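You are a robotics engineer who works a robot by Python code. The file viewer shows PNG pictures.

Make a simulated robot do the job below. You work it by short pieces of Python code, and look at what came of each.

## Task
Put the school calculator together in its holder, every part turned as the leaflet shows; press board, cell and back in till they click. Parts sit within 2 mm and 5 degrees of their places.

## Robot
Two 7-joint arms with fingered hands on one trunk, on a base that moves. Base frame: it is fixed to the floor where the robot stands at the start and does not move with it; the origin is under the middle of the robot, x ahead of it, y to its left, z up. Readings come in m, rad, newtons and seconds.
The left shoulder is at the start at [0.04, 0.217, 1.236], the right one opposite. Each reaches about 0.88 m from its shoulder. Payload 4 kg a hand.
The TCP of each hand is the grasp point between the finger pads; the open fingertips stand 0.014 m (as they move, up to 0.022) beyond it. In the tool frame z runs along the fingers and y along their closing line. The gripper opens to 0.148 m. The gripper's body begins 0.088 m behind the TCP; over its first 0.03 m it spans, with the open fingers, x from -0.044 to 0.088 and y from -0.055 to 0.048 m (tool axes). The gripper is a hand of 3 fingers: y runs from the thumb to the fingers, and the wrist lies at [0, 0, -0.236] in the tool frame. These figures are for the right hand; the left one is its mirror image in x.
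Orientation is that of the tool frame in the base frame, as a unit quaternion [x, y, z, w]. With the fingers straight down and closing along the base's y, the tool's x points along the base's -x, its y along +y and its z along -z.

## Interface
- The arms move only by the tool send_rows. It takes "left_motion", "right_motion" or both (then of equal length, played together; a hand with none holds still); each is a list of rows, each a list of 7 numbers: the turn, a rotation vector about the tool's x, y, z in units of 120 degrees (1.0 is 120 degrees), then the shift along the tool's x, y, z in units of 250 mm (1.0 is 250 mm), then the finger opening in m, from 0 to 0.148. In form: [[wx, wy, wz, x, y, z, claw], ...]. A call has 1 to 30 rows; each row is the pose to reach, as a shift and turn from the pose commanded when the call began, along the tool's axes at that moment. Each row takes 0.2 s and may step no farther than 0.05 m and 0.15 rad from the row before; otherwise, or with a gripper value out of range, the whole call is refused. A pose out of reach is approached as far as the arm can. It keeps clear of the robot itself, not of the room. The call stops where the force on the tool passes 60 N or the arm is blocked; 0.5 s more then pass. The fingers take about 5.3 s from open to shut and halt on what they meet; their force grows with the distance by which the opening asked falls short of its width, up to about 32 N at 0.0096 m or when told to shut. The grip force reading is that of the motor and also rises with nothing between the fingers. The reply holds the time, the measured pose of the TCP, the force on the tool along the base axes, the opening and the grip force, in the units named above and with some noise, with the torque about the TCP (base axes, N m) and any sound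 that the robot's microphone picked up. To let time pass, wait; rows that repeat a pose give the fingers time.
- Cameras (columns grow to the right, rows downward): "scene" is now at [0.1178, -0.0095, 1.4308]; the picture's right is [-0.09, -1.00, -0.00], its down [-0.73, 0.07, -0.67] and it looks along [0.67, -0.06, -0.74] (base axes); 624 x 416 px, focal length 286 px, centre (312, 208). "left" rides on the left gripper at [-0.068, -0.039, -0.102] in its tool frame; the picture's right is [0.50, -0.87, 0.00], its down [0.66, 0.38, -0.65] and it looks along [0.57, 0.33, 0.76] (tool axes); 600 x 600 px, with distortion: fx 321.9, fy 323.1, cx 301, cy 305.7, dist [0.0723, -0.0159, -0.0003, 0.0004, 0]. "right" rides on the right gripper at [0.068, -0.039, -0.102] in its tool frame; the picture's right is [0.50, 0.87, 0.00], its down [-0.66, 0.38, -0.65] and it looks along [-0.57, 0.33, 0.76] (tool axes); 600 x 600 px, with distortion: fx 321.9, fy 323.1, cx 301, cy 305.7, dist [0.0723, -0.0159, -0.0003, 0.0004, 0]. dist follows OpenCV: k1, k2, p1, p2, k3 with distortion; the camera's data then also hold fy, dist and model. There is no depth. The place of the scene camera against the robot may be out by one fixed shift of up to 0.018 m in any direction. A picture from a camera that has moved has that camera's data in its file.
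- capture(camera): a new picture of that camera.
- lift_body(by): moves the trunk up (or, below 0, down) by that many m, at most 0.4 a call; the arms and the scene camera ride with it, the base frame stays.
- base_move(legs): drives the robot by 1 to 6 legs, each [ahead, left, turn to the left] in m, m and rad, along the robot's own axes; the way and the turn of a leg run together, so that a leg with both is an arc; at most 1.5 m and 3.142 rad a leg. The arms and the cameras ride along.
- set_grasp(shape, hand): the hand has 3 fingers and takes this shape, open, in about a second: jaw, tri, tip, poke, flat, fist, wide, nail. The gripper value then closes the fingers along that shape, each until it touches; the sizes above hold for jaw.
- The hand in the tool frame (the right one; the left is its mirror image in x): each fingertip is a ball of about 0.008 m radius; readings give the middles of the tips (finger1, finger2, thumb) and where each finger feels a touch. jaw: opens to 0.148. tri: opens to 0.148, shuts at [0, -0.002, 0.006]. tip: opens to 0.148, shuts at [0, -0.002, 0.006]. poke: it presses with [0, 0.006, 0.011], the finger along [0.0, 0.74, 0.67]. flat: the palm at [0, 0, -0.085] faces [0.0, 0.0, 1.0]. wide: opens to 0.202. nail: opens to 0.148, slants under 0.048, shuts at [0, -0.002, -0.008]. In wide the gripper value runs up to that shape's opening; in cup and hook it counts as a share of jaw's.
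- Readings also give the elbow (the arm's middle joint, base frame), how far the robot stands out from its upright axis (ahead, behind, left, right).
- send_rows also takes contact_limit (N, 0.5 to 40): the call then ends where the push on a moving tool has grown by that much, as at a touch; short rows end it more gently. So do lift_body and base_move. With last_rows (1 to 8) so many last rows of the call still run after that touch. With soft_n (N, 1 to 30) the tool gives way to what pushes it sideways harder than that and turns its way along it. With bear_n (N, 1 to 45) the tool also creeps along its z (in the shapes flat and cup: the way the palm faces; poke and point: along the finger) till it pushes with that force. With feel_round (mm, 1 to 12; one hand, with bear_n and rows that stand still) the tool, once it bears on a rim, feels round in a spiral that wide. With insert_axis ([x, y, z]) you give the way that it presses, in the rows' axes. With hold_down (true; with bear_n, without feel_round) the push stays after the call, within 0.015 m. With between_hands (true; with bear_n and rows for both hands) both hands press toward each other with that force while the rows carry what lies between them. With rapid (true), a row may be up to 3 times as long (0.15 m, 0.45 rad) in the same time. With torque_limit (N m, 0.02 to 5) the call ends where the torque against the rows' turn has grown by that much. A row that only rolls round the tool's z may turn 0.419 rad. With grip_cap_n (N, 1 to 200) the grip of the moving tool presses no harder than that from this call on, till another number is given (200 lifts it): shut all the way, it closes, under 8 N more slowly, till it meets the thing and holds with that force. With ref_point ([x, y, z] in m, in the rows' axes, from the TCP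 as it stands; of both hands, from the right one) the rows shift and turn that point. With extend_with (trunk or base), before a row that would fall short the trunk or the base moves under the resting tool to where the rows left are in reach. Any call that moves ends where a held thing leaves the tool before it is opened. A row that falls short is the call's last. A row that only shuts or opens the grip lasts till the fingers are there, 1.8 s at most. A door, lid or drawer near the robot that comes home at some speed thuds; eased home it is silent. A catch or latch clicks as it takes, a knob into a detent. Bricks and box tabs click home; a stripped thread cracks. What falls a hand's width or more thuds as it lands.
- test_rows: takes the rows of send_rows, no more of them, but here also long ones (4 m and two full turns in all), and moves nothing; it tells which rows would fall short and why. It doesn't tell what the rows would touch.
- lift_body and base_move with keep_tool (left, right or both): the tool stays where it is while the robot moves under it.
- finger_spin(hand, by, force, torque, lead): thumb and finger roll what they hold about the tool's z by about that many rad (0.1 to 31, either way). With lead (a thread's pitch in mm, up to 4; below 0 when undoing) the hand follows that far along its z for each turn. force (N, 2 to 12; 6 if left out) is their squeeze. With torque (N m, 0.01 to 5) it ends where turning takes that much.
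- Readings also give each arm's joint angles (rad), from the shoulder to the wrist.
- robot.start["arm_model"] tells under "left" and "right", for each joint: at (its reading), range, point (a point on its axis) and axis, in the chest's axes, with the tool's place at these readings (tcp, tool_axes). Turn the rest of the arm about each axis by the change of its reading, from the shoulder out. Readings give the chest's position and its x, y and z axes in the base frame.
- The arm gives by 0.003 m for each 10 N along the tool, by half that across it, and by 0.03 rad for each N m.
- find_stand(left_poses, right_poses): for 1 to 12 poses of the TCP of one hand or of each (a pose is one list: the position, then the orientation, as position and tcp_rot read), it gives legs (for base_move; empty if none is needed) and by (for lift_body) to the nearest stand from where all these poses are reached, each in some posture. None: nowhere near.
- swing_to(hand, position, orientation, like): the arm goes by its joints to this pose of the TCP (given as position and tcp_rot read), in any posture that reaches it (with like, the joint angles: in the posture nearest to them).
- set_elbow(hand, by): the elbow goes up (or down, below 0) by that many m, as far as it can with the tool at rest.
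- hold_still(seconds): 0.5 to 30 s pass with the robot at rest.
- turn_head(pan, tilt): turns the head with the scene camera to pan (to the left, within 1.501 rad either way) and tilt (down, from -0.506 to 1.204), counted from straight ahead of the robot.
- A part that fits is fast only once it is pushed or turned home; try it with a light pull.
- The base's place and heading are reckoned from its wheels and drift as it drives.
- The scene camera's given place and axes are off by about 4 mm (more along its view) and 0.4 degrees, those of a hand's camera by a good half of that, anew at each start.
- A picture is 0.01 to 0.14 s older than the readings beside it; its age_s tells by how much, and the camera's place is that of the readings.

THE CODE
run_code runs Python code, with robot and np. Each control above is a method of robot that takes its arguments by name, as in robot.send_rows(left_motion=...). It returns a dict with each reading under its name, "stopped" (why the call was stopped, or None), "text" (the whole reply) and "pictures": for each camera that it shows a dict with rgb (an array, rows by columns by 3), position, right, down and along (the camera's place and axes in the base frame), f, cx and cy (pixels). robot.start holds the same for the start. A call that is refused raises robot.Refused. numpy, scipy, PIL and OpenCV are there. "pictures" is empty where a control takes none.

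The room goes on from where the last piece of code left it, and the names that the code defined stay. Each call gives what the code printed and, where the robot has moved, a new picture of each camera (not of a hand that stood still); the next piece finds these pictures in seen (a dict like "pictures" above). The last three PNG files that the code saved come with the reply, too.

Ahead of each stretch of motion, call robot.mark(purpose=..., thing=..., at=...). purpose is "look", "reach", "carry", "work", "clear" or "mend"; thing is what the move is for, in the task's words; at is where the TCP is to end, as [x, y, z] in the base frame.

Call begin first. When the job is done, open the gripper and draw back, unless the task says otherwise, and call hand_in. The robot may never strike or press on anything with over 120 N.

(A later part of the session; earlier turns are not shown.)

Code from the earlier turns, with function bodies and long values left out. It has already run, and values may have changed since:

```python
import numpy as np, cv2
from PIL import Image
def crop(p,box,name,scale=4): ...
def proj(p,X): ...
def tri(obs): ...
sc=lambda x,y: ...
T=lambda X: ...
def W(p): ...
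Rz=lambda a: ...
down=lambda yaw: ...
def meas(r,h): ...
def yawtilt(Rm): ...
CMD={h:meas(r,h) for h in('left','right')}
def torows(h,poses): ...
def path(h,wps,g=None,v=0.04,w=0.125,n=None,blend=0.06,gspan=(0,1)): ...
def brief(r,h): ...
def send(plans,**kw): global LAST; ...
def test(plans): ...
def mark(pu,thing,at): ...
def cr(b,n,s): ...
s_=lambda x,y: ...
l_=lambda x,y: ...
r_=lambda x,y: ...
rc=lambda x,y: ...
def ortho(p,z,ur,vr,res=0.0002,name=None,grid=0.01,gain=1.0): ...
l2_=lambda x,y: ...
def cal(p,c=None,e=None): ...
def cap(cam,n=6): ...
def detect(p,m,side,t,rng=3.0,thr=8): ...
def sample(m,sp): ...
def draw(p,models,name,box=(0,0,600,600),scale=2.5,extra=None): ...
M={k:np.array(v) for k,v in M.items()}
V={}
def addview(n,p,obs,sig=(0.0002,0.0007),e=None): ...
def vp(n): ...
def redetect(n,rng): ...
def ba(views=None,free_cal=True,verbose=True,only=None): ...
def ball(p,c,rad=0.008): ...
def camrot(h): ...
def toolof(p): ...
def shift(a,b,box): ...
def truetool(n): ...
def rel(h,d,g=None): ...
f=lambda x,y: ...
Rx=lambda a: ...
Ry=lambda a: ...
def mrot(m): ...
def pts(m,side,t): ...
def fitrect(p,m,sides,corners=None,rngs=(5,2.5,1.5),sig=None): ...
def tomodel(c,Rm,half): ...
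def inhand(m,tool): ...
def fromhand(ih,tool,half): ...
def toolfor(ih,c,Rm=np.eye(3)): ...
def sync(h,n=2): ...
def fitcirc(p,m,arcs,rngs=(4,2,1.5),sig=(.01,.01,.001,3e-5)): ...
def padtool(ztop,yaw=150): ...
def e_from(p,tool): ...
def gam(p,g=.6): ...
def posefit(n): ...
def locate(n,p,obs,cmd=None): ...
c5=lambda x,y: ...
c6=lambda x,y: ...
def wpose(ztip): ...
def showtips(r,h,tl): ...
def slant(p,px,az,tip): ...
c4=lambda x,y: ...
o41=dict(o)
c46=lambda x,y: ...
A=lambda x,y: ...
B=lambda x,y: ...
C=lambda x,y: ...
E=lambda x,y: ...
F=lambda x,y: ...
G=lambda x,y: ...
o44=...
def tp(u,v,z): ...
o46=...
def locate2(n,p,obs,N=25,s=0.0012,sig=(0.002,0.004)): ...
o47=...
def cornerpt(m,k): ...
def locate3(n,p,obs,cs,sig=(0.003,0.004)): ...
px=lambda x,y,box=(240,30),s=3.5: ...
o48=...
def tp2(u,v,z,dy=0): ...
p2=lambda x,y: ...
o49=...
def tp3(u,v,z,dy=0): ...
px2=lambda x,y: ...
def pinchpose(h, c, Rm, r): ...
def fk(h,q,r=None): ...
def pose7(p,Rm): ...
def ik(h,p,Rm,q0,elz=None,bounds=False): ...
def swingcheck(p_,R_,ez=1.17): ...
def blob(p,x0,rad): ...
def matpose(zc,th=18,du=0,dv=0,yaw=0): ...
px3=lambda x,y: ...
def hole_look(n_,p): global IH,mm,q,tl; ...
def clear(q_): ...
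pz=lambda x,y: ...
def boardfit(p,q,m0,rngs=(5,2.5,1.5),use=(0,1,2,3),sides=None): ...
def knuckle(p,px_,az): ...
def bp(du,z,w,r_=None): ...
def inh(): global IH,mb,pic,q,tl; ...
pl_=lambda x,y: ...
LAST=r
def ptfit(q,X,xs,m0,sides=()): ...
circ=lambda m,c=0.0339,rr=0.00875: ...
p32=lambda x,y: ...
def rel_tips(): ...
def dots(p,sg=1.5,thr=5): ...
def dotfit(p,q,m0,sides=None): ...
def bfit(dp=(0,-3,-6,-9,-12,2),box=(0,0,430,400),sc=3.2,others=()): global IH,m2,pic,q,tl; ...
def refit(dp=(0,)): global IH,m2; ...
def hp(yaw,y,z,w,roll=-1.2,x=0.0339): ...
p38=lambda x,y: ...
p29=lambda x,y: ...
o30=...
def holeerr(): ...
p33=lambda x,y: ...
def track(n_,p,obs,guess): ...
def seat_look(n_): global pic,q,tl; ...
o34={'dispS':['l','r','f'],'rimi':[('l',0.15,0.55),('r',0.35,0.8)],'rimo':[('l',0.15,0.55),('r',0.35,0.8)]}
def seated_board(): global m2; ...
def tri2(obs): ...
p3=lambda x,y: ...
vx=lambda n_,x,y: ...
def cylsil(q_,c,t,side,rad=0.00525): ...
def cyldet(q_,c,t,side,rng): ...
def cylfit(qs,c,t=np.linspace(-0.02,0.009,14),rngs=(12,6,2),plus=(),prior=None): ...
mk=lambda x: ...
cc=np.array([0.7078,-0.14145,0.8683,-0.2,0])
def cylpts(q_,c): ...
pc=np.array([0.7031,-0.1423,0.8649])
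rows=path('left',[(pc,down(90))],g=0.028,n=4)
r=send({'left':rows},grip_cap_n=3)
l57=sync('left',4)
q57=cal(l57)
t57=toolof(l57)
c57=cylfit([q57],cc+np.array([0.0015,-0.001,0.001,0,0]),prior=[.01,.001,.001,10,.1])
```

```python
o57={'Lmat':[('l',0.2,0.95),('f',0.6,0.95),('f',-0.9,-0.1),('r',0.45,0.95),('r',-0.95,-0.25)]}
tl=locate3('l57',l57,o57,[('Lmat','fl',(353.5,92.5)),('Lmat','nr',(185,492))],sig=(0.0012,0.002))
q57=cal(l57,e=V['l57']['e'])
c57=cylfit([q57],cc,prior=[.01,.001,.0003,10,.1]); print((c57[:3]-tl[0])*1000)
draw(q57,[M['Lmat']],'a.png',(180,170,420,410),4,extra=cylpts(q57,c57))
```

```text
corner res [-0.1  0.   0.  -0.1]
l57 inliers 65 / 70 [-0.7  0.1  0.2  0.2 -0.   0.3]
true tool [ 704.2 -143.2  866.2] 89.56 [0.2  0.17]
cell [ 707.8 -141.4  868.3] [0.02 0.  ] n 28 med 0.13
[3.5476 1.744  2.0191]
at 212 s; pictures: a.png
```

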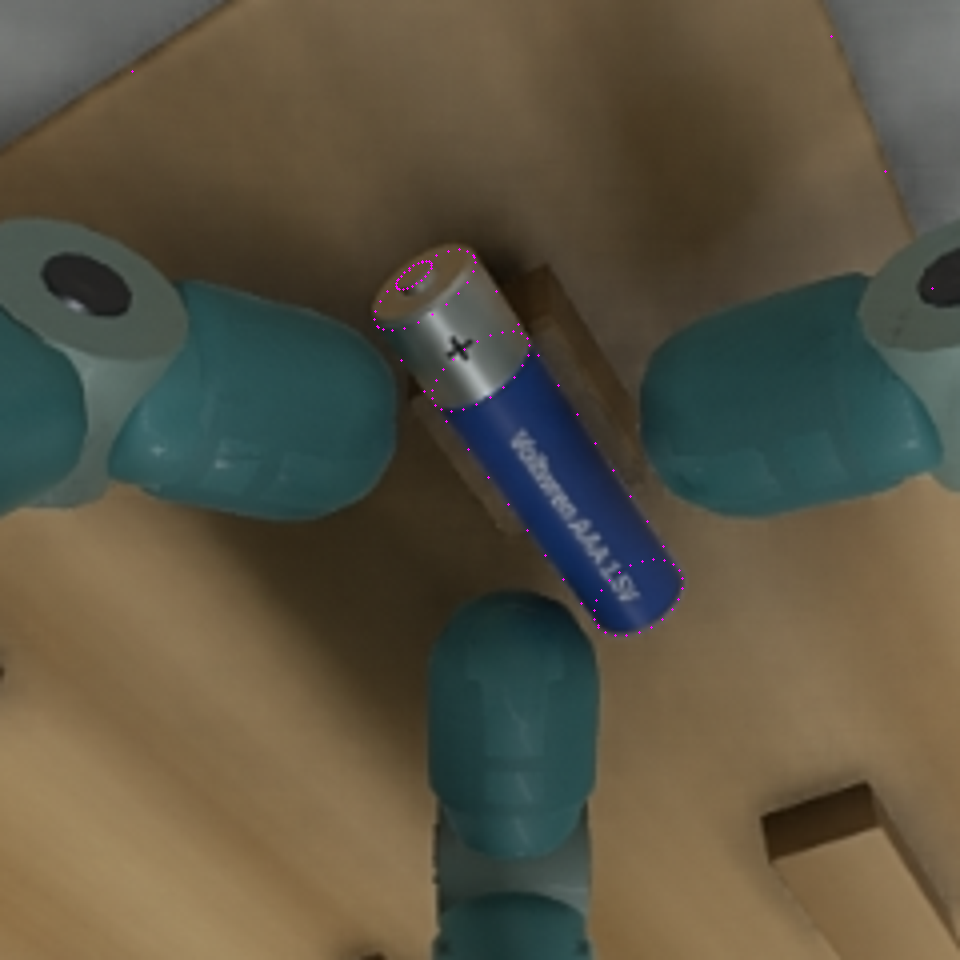

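```python
d=np.array([-0.0010,0.0008,-0.0013])
mark('reach','cell',pc+d)
r=send({'left':[rel('left',d,g) for g in (0.024,0.020,0.016,0.012,0.012)]},grip_cap_n=3)
l58=sync('left',4)
tl=locate3('l58',l58,o57,[('Lmat','fl',tuple(proj(cal(l58),cornerpt(M['Lmat'],'fl')[None])[0]))],sig=(0.0012,0.002))
q58=cal(l58,e=V['l58']['e'])
showtips(r,'left',tl)
draw(q58,[M['Lmat']],'a.png',(180,70,440,410),3.5,extra=cylpts(q58,cc))
```

```text
t=214.5 stop=None left p=[ 0.7032 -0.1424  0.8657] yaw=89.63 tilt=[0.1808 0.1411] F=[0.2417 0.147  0.1   ] Tq=[ 0.0242  0.0147 -0.03  ] w=0.0148 gf=3.4
   tips [[-0.0109, 0.007, -0.0086], [0.0109, 0.0069, -0.0093], [-0.0004, -0.0146, -0.0094]] q [1.433, 0.518, -2.028, 1.447, -1.977, 1.22, 0.637]
   extra {'left_mean force': [0.31, -0.13, -0.07], 'left_touch': [[-0.0087, 0.0, -0.0025], [0.0089, -0.0006, -0.0022], [0.0006, -0.0085, -0.0043]], 'right_mean force': [0.02, 0.17, -0.03], "left joints allow a turn about the tool's z of": [3.665, -2.793]}
    []
read [ 704.  -141.8  865.3] 89.72 [0.17 0.15]  cmd [ 702.1 -141.5  863.6] 90.0 [-0.  0.]
corner res [0. 0.]
l58 inliers 42 / 70 [0.8 0.1 0.4 0.3 0.1 0.7]
true tool [ 704.5 -142.5  865.1] 89.69 [0.17 0.11]
[ 697.5609 -131.5585  873.7406] [ 6.976  -2.2203 -6.12  ]
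[ 697.5439 -153.3607  874.3777] [ 7.4969  1.9798 -7.1089]
[ 719.1051 -142.1777  874.4679] [-6.1153 -0.9522 -5.0909]
at 215 s; pictures: scene, left, a.png
```

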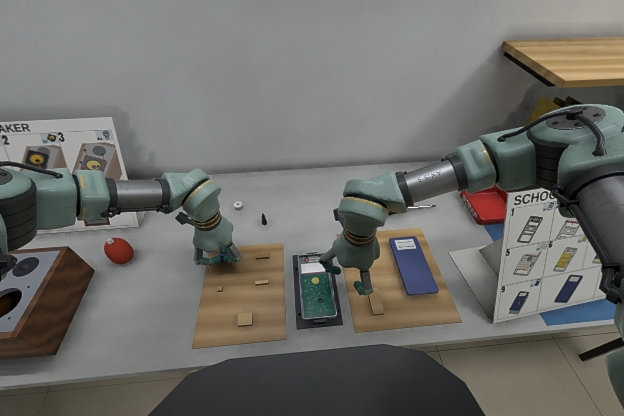

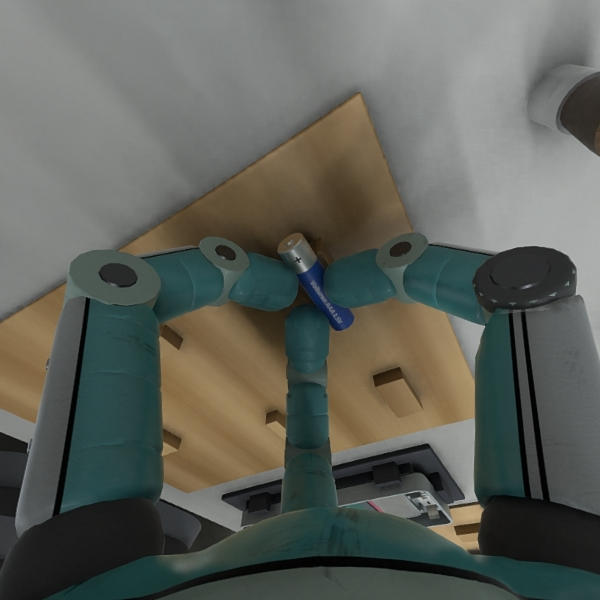

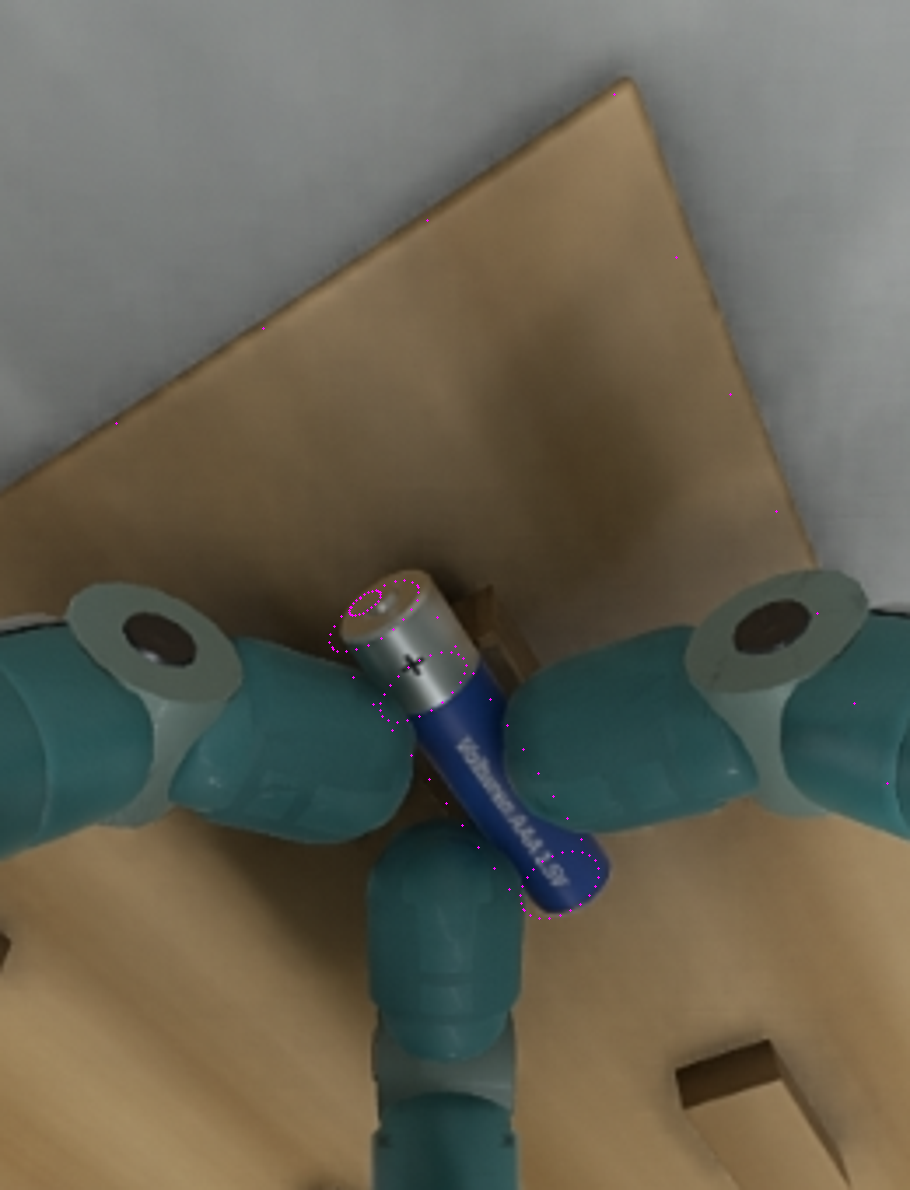

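```python
tl=locate3('l58',l58,o57,[('Lmat','fl',(359.0,92.3))],sig=(0.0012,0.002))
q58=cal(l58,e=V['l58']['e']); showtips(LAST,'left',tl)
tt_=np.r_[np.linspace(-0.0205,-0.015,4),np.linspace(0.006,0.018,8)]
c58=cylfit([q58],cc,t=tt_,rngs=(3,2),prior=[.01,.001,.0003,10,.1]); print((c58[:3]-tl[0])*1000); tl58=tl
mark('carry','cell',CMD['left'][0]+[0,0,0.006])
r=send({'left':[rel('left',[0,0,z]) for z in (0.003,0.006)]})
l59=sync('left',4)
showtips(r,'left',(np.zeros(3),down(90)))
im=Image.new('RGB',(1400,700)); im.paste(Image.fromarray(l58['rgb']).crop((240,210,380,350)).resize((700,700),Image.BICUBIC),(0,0)); im.paste(Image.fromarray(l59['rgb']).crop((240,210,380,350)).resize((700,700),Image.BICUBIC),(700,0)); im.save('a.png')
```

```text
corner res [-0.   0.1]
l58 inliers 60 / 70 [-0.4  0.7  0.8  0.1 -0.9  1.2]
true tool [ 703.  -142.5  865.1] 89.63 [0.17 0.14]
[ 696.1389 -131.5433  873.7687] [ 6.9711 -2.227  -6.1233]
[ 696.1011 -153.3454  874.4054] [ 7.4955  1.9726 -7.1124]
[ 717.6731 -142.1834  874.4859] [-6.1185 -0.9462 -5.0881]
cell [ 708.1 -141.4  868.3] [-0.22  0.  ] n 11 med 0.18
[5.0358 1.0128 3.1396]
t=215.7 stop=None left p=[ 0.7031 -0.1421  0.8711] yaw=89.63 tilt=[0.1808 0.1411] F=[-0.654  -0.1494 -0.5   ] Tq=[0.0024 0.0097 0.02  ] w=0.0143 gf=3.7
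   tips [[-0.0109, 0.007, -0.0086], [0.0109, 0.0069, -0.0093], [-0.0004, -0.0146, -0.0094]] q [1.445, 0.524, -2.028, 1.459, -1.976, 1.23, 0.637]
   extra {'left_touch': [[-0.0085, -0.0002, -0.0027], [0.0088, 0.0001, -0.0023], [0.0, -0.01, -0.0038]], "left joints allow a turn about the tool's z of": [3.665, -2.793]}
    []
read [ 702.9 -141.5  871.8] 89.54 [0.24 0.18]  cmd [ 702.1 -141.5  869.6] 90.0 [-0.  0.]
[-7.  10.9  8.6] [ 7.2 -2.4 -5.9]
[ -6.9 -10.9   9.3] [ 6.8  2.1 -7. ]
[14.6  0.4  9.4] [-4.6 -0.4 -5.6]
at 216 s; pictures: scene, left, a.png
```

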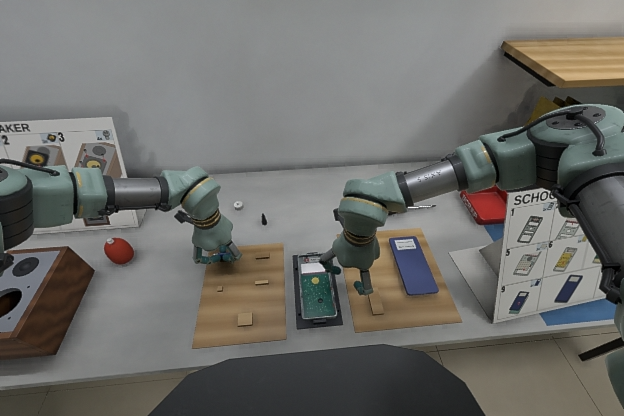

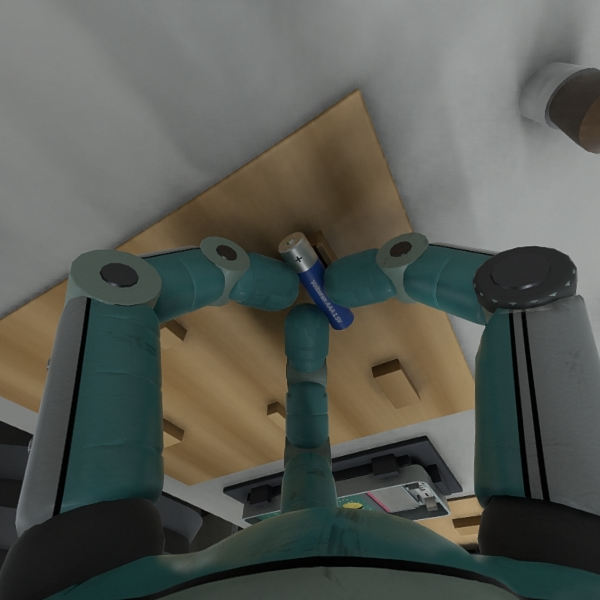

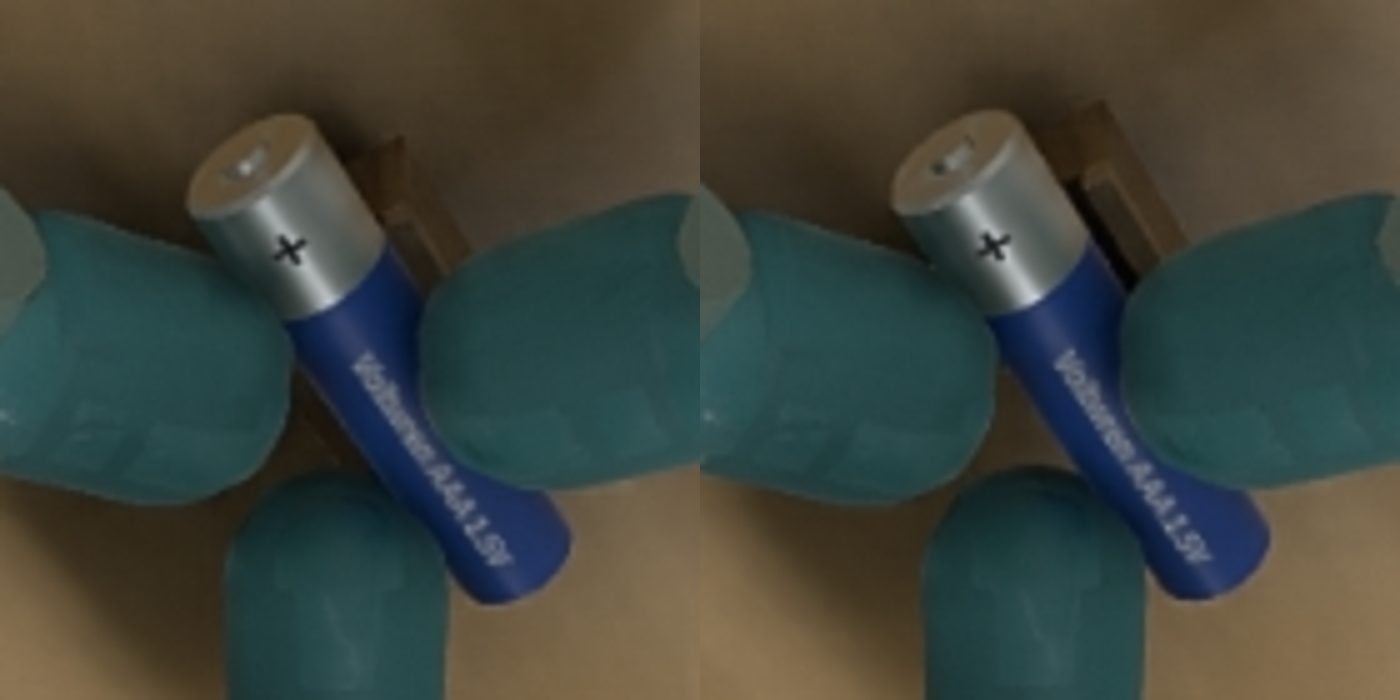

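```python
qR=np.array(LAST['right_joint angles']); print(qR,clear(qR))
cb=np.array([0.643,-0.624,0.8625])
for yaw in (150,):
  for dz in (0.06,0.04,0.0):
    pg=pinchpose('right',cb+[0,0,dz],down(yaw),0.053)
    for elz in (1.25,1.29,1.33,1.37):
        try:
            s=ik('right',pg,down(yaw),qR,elz); q_=s[0] if isinstance(s,tuple) else s
            print(yaw,dz,elz,np.round(pg,4),np.round(q_,2),clear(q_))
        except Exception as e: print(e)
def shift(a,b,box):
    A=cv2.cvtColor(a['rgb'],cv2.COLOR_RGB2GRAY).astype(np.float32); B=cv2.cvtColor(b['rgb'],cv2.COLOR_RGB2GRAY).astype(np.float32)
    w=np.array([[1,0,box[0]],[0,1,box[1]]],np.float32)
    c,w=cv2.findTransformECC(A[box[1]:box[3],box[0]:box[2]],B,w,cv2.MOTION_TRANSLATION,(3,100,1e-5),None,1)
    return np.round(w[:,2]-box[:2],2),round(c,3)
print(shift(l58,l59,(292,254,304,266)),shift(l58,l59,(282,236,297,248)),shift(l58,l59,(329,309,346,326)))
```

```text
[ 1.532  0.471 -2.049  1.92  -2.159  1.325 -0.182] (array([ 0.55 , -0.694,  1.279]), 0.162, 0.141)
150 0.06 1.25 [ 0.6165 -0.624   0.9285] [ 1.36  0.94 -1.75  1.88 -2.25  1.52 -0.51] (array([ 0.447, -0.828,  1.25 ]), 0.217, 0.081)
150 0.06 1.29 [ 0.6165 -0.624   0.9285] [ 1.56  0.89 -2.04  1.88 -2.11  1.32 -0.39] (array([ 0.462, -0.82 ,  1.29 ]), 0.227, 0.087)
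150 0.06 1.33 [ 0.6165 -0.624   0.9285] [ 1.74  0.81 -2.32  1.88 -1.96  1.1  -0.3 ] (array([ 0.479, -0.802,  1.33 ]), 0.243, 0.094)
150 0.06 1.37 [ 0.6165 -0.624   0.9285] [ 1.88  0.69 -2.58  1.88 -1.79  0.86 -0.21] (array([ 0.499, -0.772,  1.37 ]), 0.264, 0.102)
150 0.04 1.25 [ 0.6165 -0.624   0.9085] [ 1.37  0.92 -1.83  1.85 -2.23  1.43 -0.46] (array([ 0.452, -0.824,  1.25 ]), 0.212, 0.074)
150 0.04 1.29 [ 0.6165 -0.624   0.9085] [ 1.57  0.86 -2.13  1.85 -2.08  1.22 -0.35] (array([ 0.47 , -0.812,  1.29 ]), 0.221, 0.079)
150 0.04 1.33 [ 0.6165 -0.624   0.9085] [ 1.74  0.77 -2.4   1.85 -1.92  0.99 -0.25] (array([ 0.49, -0.79,  1.33]), 0.236, 0.086)
150 0.04 1.37 [ 0.6165 -0.624   0.9085] [ 1.87  0.62 -2.67  1.85 -1.73  0.72 -0.16] (array([ 0.513, -0.752,  1.37 ]), 0.256, 0.096)
150 0.0 1.25 [ 0.6165 -0.624   0.8685] [ 1.4   0.86 -2.01  1.78 -2.17  1.23 -0.37] (array([ 0.467, -0.81 ,  1.25 ]), 0.198, 0.064)
150 0.0 1.29 [ 0.6165 -0.624   0.8685] [ 1.58  0.77 -2.31  1.78 -2.01  1.   -0.25] (array([ 0.491, -0.79 ,  1.29 ]), 0.205, 0.067)
150 0.0 1.33 [ 0.6165 -0.624   0.8685] [ 1.73  0.63 -2.6   1.78 -1.83  0.73 -0.13] (array([ 0.517, -0.755,  1.33 ]), 0.219, 0.077)
150 0.0 1.37 [ 0.6165 -0.624   0.8685] [ 1.84  0.38 -2.96  1.78 -1.47  0.33 -0.07] (array([ 0.55 , -0.682,  1.369]), 0.246, 0.096)
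(array([ 0.7 , -0.72]), 0.983) (array([ 1.39, -1.14]), 0.929) (array([-0.12, -0.45]), 0.979)
at 216 s; pictures: none, as the robot has not moved
```

```python
ph=pinchpose('right',cb+[0,0,0.06],down(150),0.053)
mark('reach','back',ph)
r=robot.set_elbow(hand='right',by=0.07); LAST=r; brief(r,'right'); print(r['right_elbow'],clear(np.array(r['right_joint angles'])))
brief(r,'left')
l60=cap('left',4)
print(shift(l58,l60,(292,254,304,266)),shift(l58,l60,(282,236,297,248)),shift(l58,l60,(329,309,346,326)))
showtips(r,'left',(np.zeros(3),down(90)))
crop(l60,(240,210,380,350),'a.png',5)
```

```text
t=217.0 stop=None right p=[ 0.6006 -0.4508  0.9148] yaw=165.05 tilt=[-0.1086  0.5008] F=[0.7487 0.5381 0.3   ] Tq=[-0.0024 -0.0097 -0.01  ] w=0.0471 gf=0.1
   tips [[0.026, 0.0152, -0.0074], [-0.0256, 0.0152, -0.0076], [-0.0001, -0.0298, -0.0076]] q [1.726, 0.337, -2.353, 1.915, -1.946, 0.979, -0.012]
   extra {'left_touch': [[-0.0095, 0.0004, -0.0023], [0.0086, -0.0003, -0.0024], [-0.001, -0.0109, -0.004]]}
    []
[0.7029, -0.5016, 1.3417] (array([ 0.564, -0.654,  1.342]), 0.224, 0.2)
t=217.0 stop=None left p=[ 0.7032 -0.1423  0.8711] yaw=89.63 tilt=[0.1808 0.1411] F=[0.289  0.3413 0.3   ] Tq=[-0.0121 -0.0073 -0.01  ] w=0.0143 gf=3.1
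   tips [[-0.0109, 0.007, -0.0086], [0.0109, 0.0069, -0.0093], [-0.0004, -0.0146, -0.0094]] q [1.443, 0.52, -2.032, 1.454, -1.972, 1.222, 0.639]
   extra {'left_touch': [[-0.0095, 0.0004, -0.0023], [0.0086, -0.0003, -0.0024], [-0.001, -0.0109, -0.004]]}
    []
(array([ 0.69, -0.7 ]), 0.984) (array([ 1.27, -1.05]), 0.957) (array([-0.14, -0.5 ]), 0.98)
[-7.  10.9  8.6] [ 6.6 -1.4 -6.3]
[ -6.9 -10.9   9.3] [ 7.2  2.3 -6.9]
[14.6  0.4  9.4] [-3.7  0.6 -5.4]
at 217 s; pictures: scene, a.png
```

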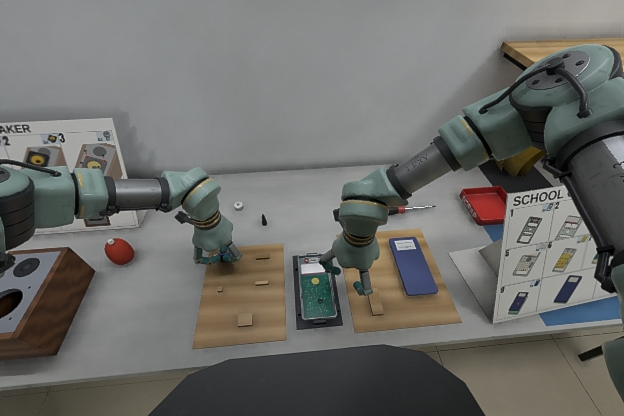

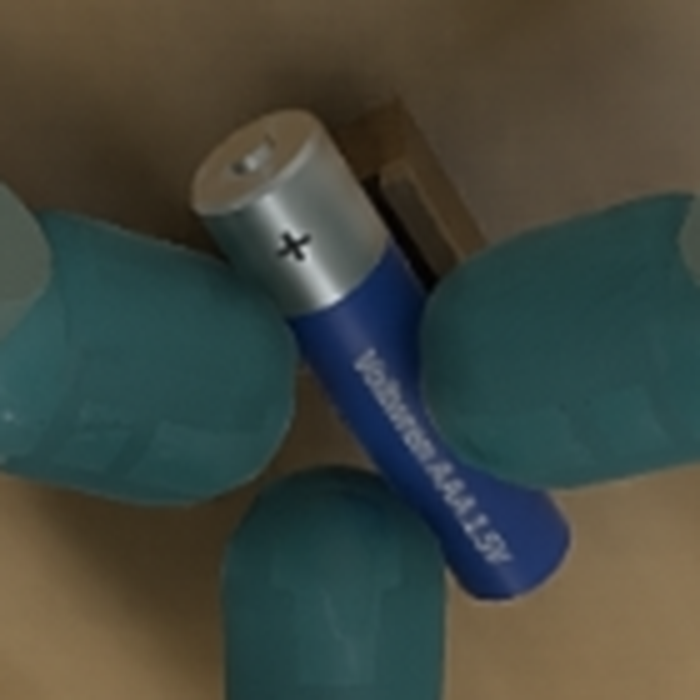

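```python
q60=cal(l60); t60=toolof(l60)
g0=np.r_[t60[0]+t60[1]@tl58[1].T@(c58[:3]-tl58[0])+[0,0,-0.0003],-0.2,-0.6]
c60=cylfit([q60],g0,t=tt_,rngs=(3,2),prior=[.01,.0003,.0003,10,.3])
IHc=(t60[1].T@(c60[:3]-t60[0]),t60[1].T@Rz(c60[3])@Rx(c60[4])); print(IHc)
Rb=Ry(-10)@down(90.2)
bay=np.array([0.6780,-0.3718,0.8692])
pb=lambda z:np.array([bay[0],bay[1],z])-Rb@IHc[0]
print(pb(0.888))
p0=CMD['left'][0]
rowsL=path('left',[(p0+[0,-0.01,0.018],down(90)),(pb(0.896)+[0.003,0.02,0],Rb),(pb(0.888),Rb)],n=12)
rowsR=path('right',[(ph,down(150))],g=0.105,n=12)
for a,b in zip(rowsL,rowsR): print(np.round(a[0]*1000,1),np.round(b[0]*1000,1),round(b[2],3))
test({'left':rowsL,'right':rowsR})
```

```text
cell [ 708.1 -140.7  874.6] [-0.48 -0.6 ] n 10 med 0.31
(array([-0.0011, -0.0051, -0.0028]), array([[ 0.0002, -0.9999, -0.0146],
       [-1.    , -0.0002,  0.003 ],
       [-0.003 ,  0.0146, -0.9999]]))
[ 0.6735 -0.3729  0.8843]
[ 701.9 -146.4  875.6] [ 600.6 -456.   915.5] 0.05
[ 700.9 -159.   884.8] [ 601.8 -468.8  916.5] 0.055
[ 698.3 -181.2  888.2] [ 603.4 -485.8  917.8] 0.06
[ 695.3 -205.   888.9] [ 605.  -502.9  919.1] 0.065
[ 692.2 -228.9  889.4] [ 606.6 -519.9  920.4] 0.07
[ 689.2 -252.8  890. ] [ 608.3 -537.   921.8] 0.075
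[ 686.2 -276.6  890.6] [ 609.9 -554.1  923.1] 0.08
[ 683.1 -300.5  891.1] [ 611.5 -571.1  924.4] 0.085
[ 680.1 -324.3  891.6] [ 613.1 -588.2  925.7] 0.09
[ 677.  -347.9  890.7] [ 614.7 -605.2  927. ] 0.095
[ 674.6 -365.   886.9] [ 615.9 -618.   928. ] 0.1
[ 673.5 -372.9  884.3] [ 616.5 -624.   928.5] 0.105
every row is in reach
left fingertips at the last pose, as now bent (base frame): [[0.732, -0.195, 0.893], [0.737, -0.216, 0.892], [0.755, -0.201, 0.896]]
right fingertips at the last pose, as now bent (base frame): [[0.767, -0.483, 0.936], [0.717, -0.468, 0.936], [0.755, -0.432, 0.936]]
at 217 s; pictures: scene
```

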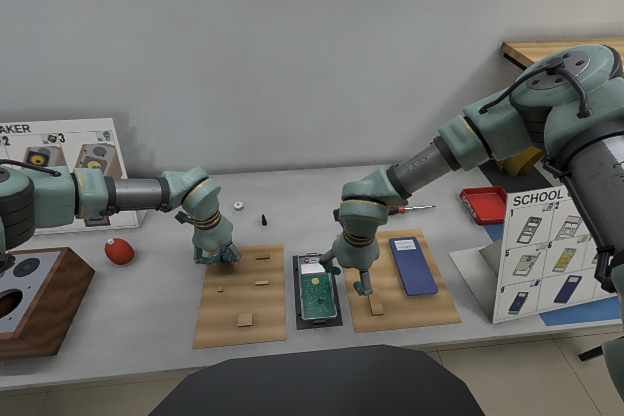

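```python
mark('carry','cell',pb(0.888))
r=send({'left':rowsL,'right':rowsR})
print(r['right_elbow'],clear(np.array(r['right_joint angles'])))
l61=sync('left',6); r61=sync('right',6)
print(shift(l58,l61,(292,254,304,266)))
draw(cal(l61),[M['rimo'],M['rimi'],M['dispS'],M['hold'],M['Lmat'],M['boardS']],'a.png',(0,0,600,600),2.2)
crop(r61,(0,0,600,600),'b.png',2)
```

```text
t=220.7 stop=None left p=[ 0.6737 -0.3742  0.8841] yaw=89.76 tilt=[ 0.2687 -9.8427] F=[-0.3413  0.289   0.4   ] Tq=[-0.005   0.0218  0.01  ] w=0.0143 gf=3.0
   tips [[-0.0109, 0.007, -0.0086], [0.0109, 0.0069, -0.0093], [-0.0004, -0.0146, -0.0094]] q [1.419, 0.059, -1.993, 1.471, -2.258, 1.323, 1.183]
   extra {'left_touch': [[-0.0086, -0.0002, -0.0019], [0.0087, -0.001, -0.0016], [-0.0003, -0.0099, -0.0037]], "left joints allow a turn about the tool's z of": [4.363, -2.269], "right joints allow a turn about the tool's z of": [4.014, -2.793]}
    []
t=220.7 stop=None right p=[ 0.6151 -0.6252  0.9287] yaw=150.09 tilt=[0.1277 0.3192] F=[-0.0049  0.8246 -0.3   ] Tq=[-0.0147  0.0242 -0.02  ] w=0.1014 gf=0.0
   tips [[0.0519, 0.0298, 0.0053], [-0.0516, 0.0298, 0.006], [-0.0004, -0.0605, 0.0066]] q [1.669, 0.855, -2.21, 1.901, -2.03, 1.194, -0.319]
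   extra {'left_touch': [[-0.0086, -0.0002, -0.0019], [0.0087, -0.001, -0.0016], [-0.0003, -0.0099, -0.0037]], "left joints allow a turn about the tool's z of": [4.363, -2.269], "right joints allow a turn about the tool's z of": [4.014, -2.793]}
    []
[0.6471, -0.6793, 1.3154] (array([ 0.471, -0.814,  1.316]), 0.239, 0.093)
read [ 673.6 -372.2  884. ] 89.65 [ 0.1  -9.93]  cmd [ 673.5 -372.9  884.3] 90.2 [ -0. -10.]
read [ 614.8 -624.7  928. ] 150.24 [0.12 0.2 ]  cmd [ 616.5 -624.   928.5] 150.0 [0. 0.]
(array([ 0.95, -0.81]), 0.966)
at 221 s; pictures: scene, right, left, a.png, b.png
```

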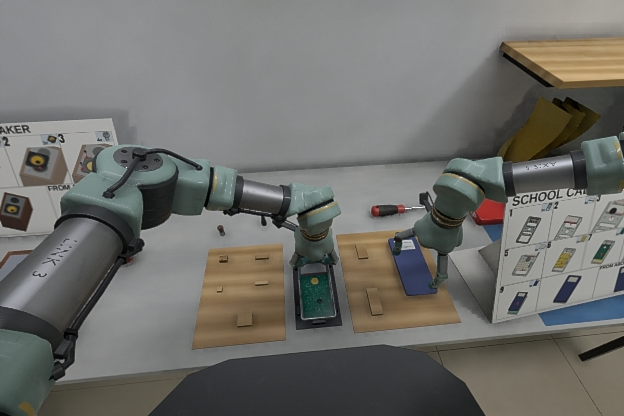

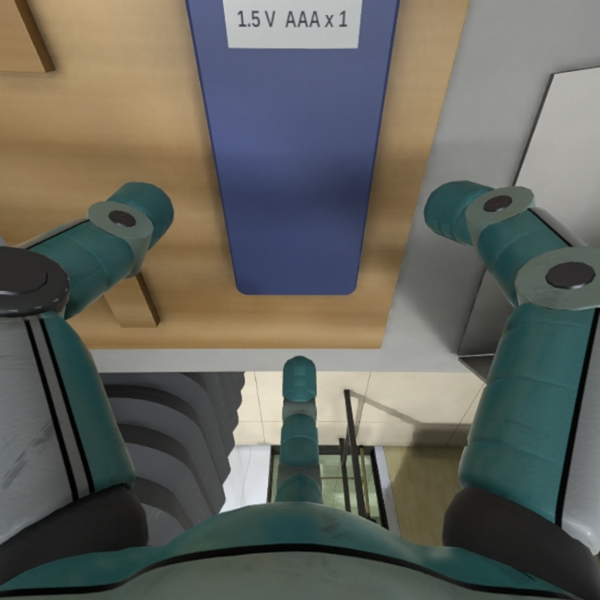

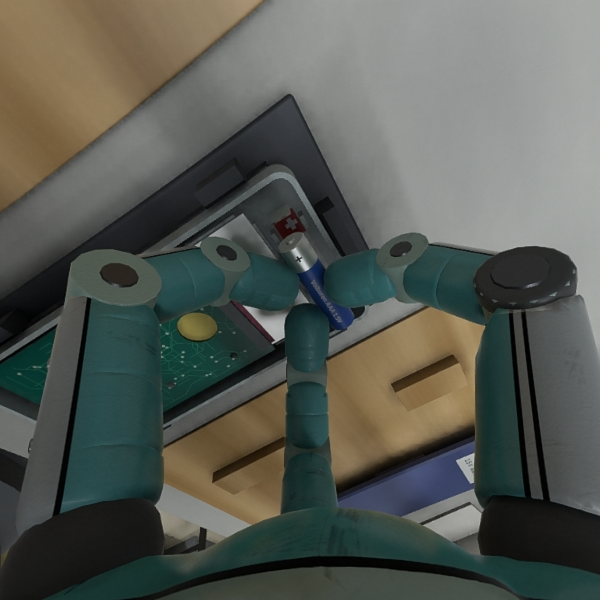

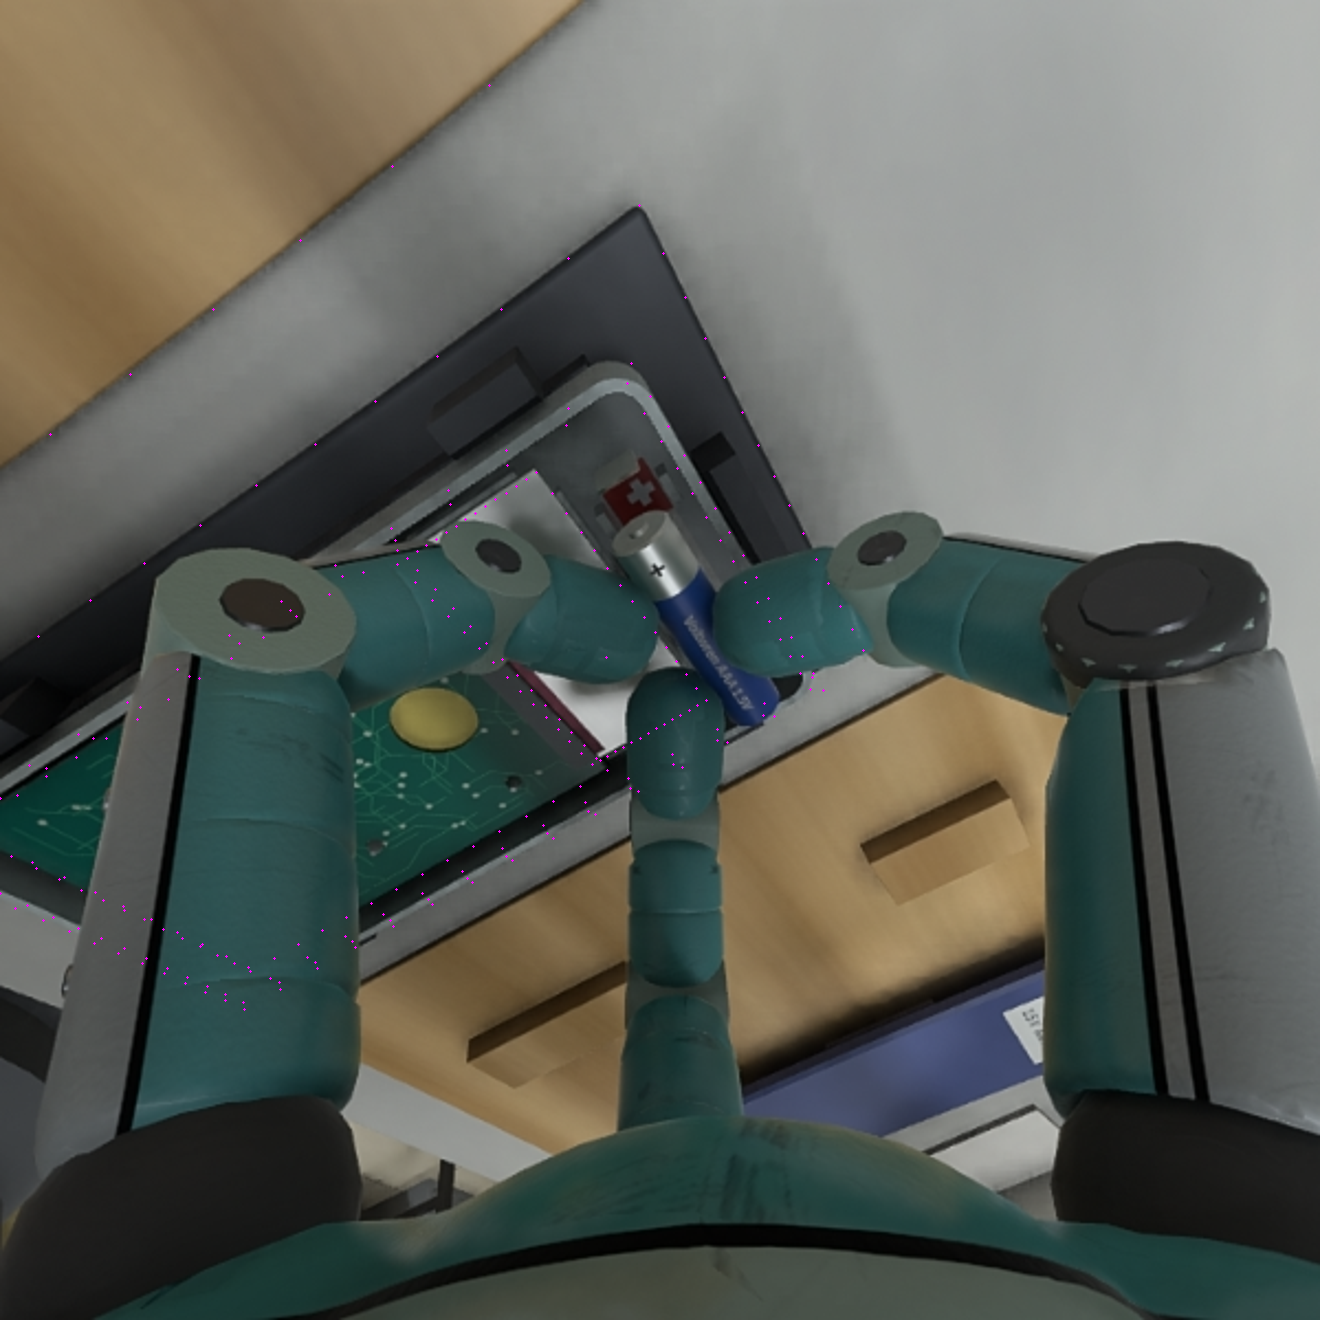

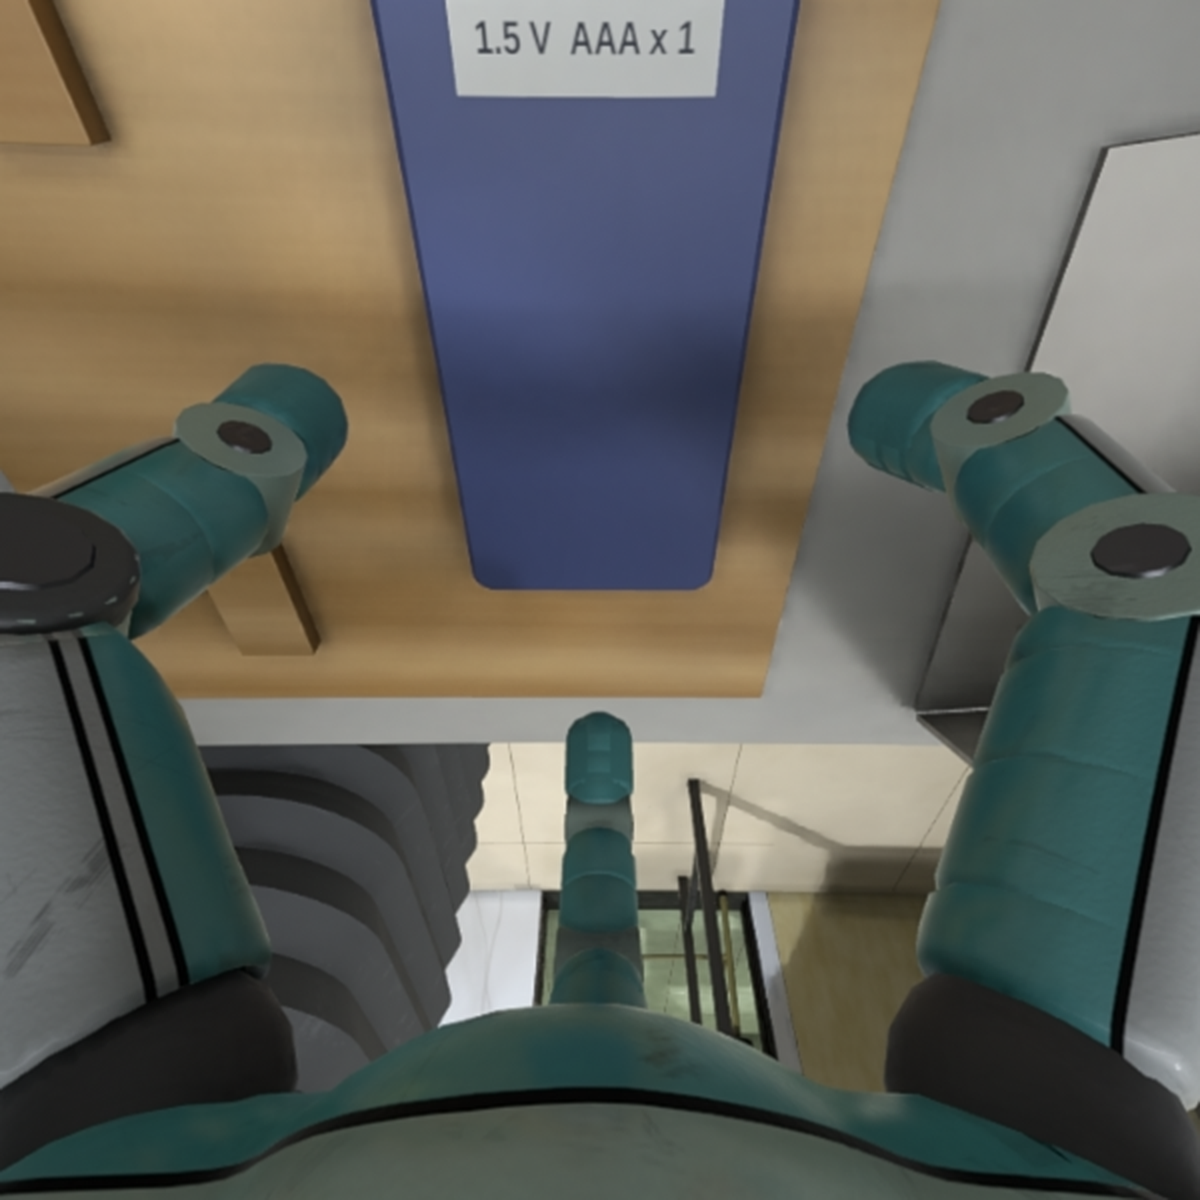

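```python
o61={'dispS':[('l',-0.7,0.9),('f',0.55,0.95)],'rimi':[('l',0.55,0.88),('f',-0.1,0.75),('l',-0.6,-0.2)],'rimo':[('f',-0.1,0.75)],'hold':[('l',0.1,0.95),('f',0.0,0.9)],'Lmat':[('r',-0.05,0.75)],'boardS':[('r',-0.5,0.8)]}
tl=locate3('l61',l61,o61,[('dispS','fl',px(534,470,(0,0),2.2)),('dispS','nr',px(603,757,(0,0),2.2))],sig=(0.0012,0.002))
q61=cal(l61,e=V['l61']['e']); tl61=tl
def cellfrom(tl):
    Rm=tl[1]@IHc[1]; a=Rm[:,1]
    return np.r_[tl[0]+tl[1]@IHc[0],np.degrees(np.arctan2(-a[0],a[1])),np.degrees(np.arcsin(a[2]))]
c61=cellfrom(tl); print(c61)
draw(q61,[M['rimo'],M['rimi'],M['dispS'],M['hold']],'a.png',(170,130,410,370),5,extra=np.r_[cylpts(q61,c61)])
draw(q61,[],'b.png',(230,170,380,340),6,extra=np.r_[cylpts(q61,np.r_[bay,0,0])])
showtips(LAST,'left',tl)
```

```text
corner res [ 2.6 -0.8 -3.6  1.2]
l61 inliers 85 / 140 [ 0.2  0.6  0.2  0.2 -0.8 -1. ]
true tool [ 673.4 -372.7  884.2] 89.67 [ 0.14 -9.88]
[ 0.6779 -0.3717  0.8878 -0.4641 -0.6218]
[ 665.0514 -361.828   891.4624] [ 8.23   -2.3258 -5.3739]
[ 664.9122 -383.6299  892.0932] [ 9.1154  2.1725 -6.2233]
[ 686.1371 -372.4575  895.9184] [-3.6532 -0.0579 -6.4219]
at 221 s; pictures: a.png, b.png
```

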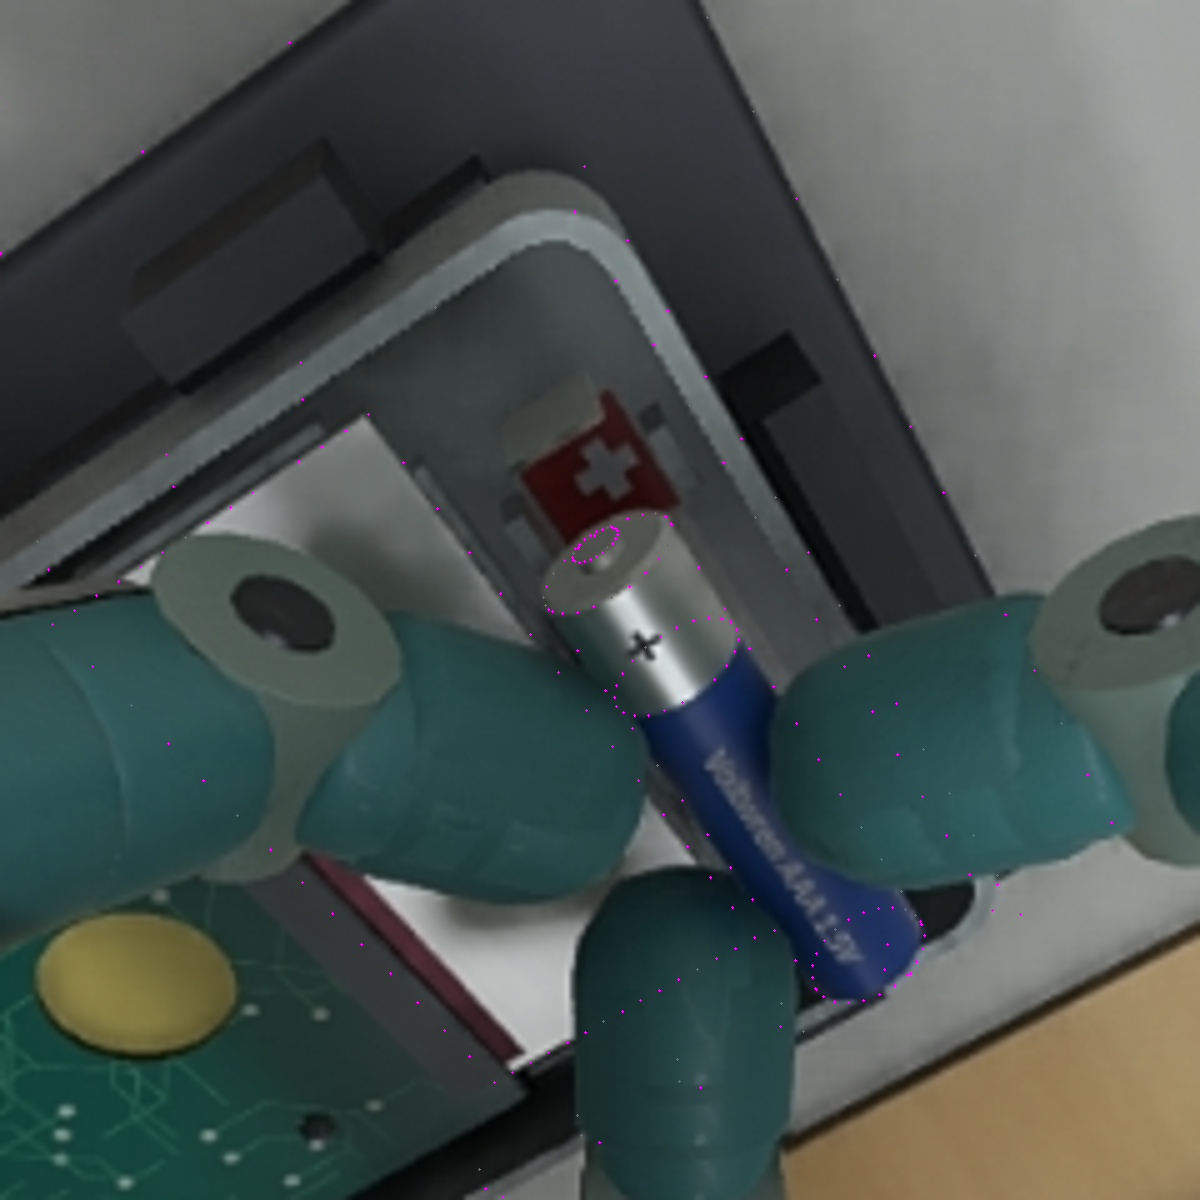

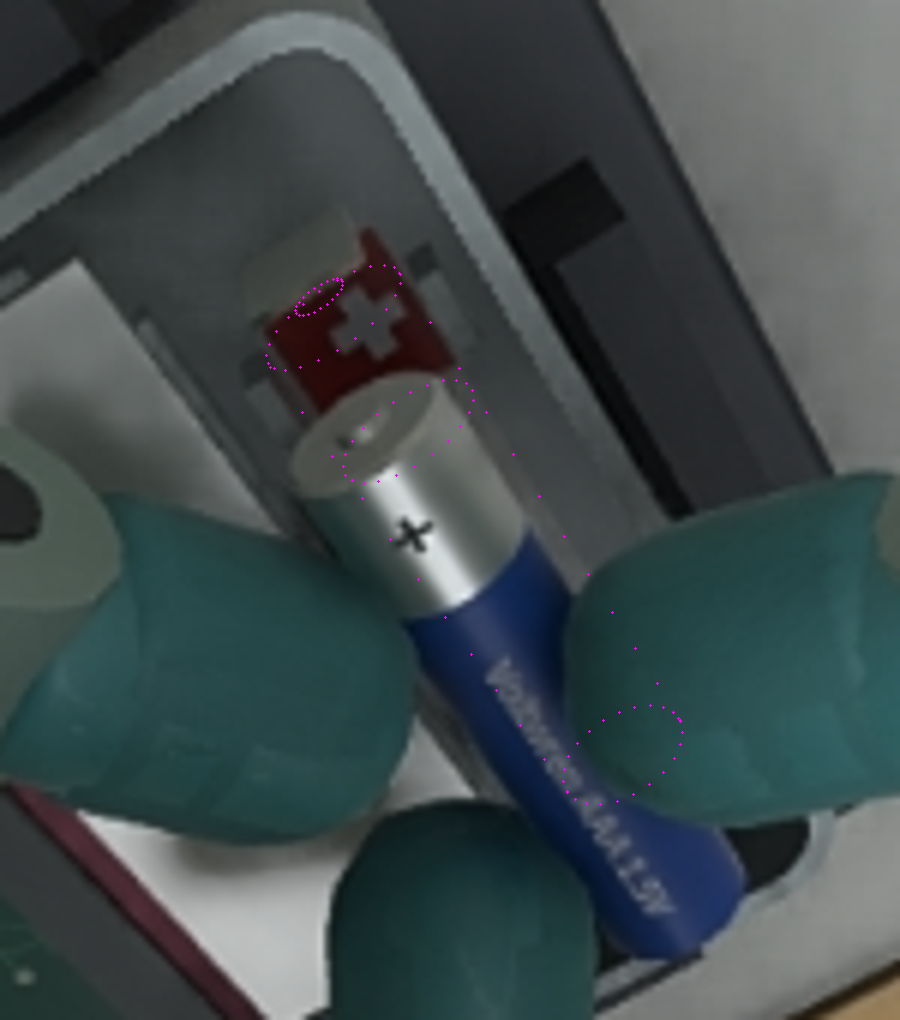

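```python
tg=CMD['left'][0]+np.array([-0.0002,0.0001,-0.0132])
mark('carry','cell',tg)
r=send({'left':path('left',[(tg,CMD['left'][1])],n=4)})
l62=sync('left',6)
draw(cal(l62),[M['rimo'],M['rimi'],M['dispS'],M['hold']],'a.png',(170,70,410,370),4)
```

```text
t=221.9 stop=None left p=[ 0.6728 -0.3741  0.8719] yaw=89.76 tilt=[ 0.2687 -9.8427] F=[ 0.0212  0.5095 -0.1   ] Tq=[-0.0318  0.0386  0.    ] w=0.0143 gf=2.9
   tips [[-0.0109, 0.007, -0.0086], [0.0109, 0.0069, -0.0093], [-0.0004, -0.0146, -0.0094]] q [1.395, 0.052, -2.0, 1.449, -2.271, 1.307, 1.185]
   extra {'left_touch': [[-0.0088, 0.0004, -0.0013], [0.0083, -0.0007, -0.0022], [-0.0007, -0.0108, -0.004]], "left joints allow a turn about the tool's z of": [4.363, -2.269]}
    []
read [ 672.8 -373.6  871.4] 89.68 [ 0.16 -9.81]  cmd [ 673.3 -372.8  871.1] 90.2 [ -0. -10.]
at 222 s; pictures: scene, left, a.png
```

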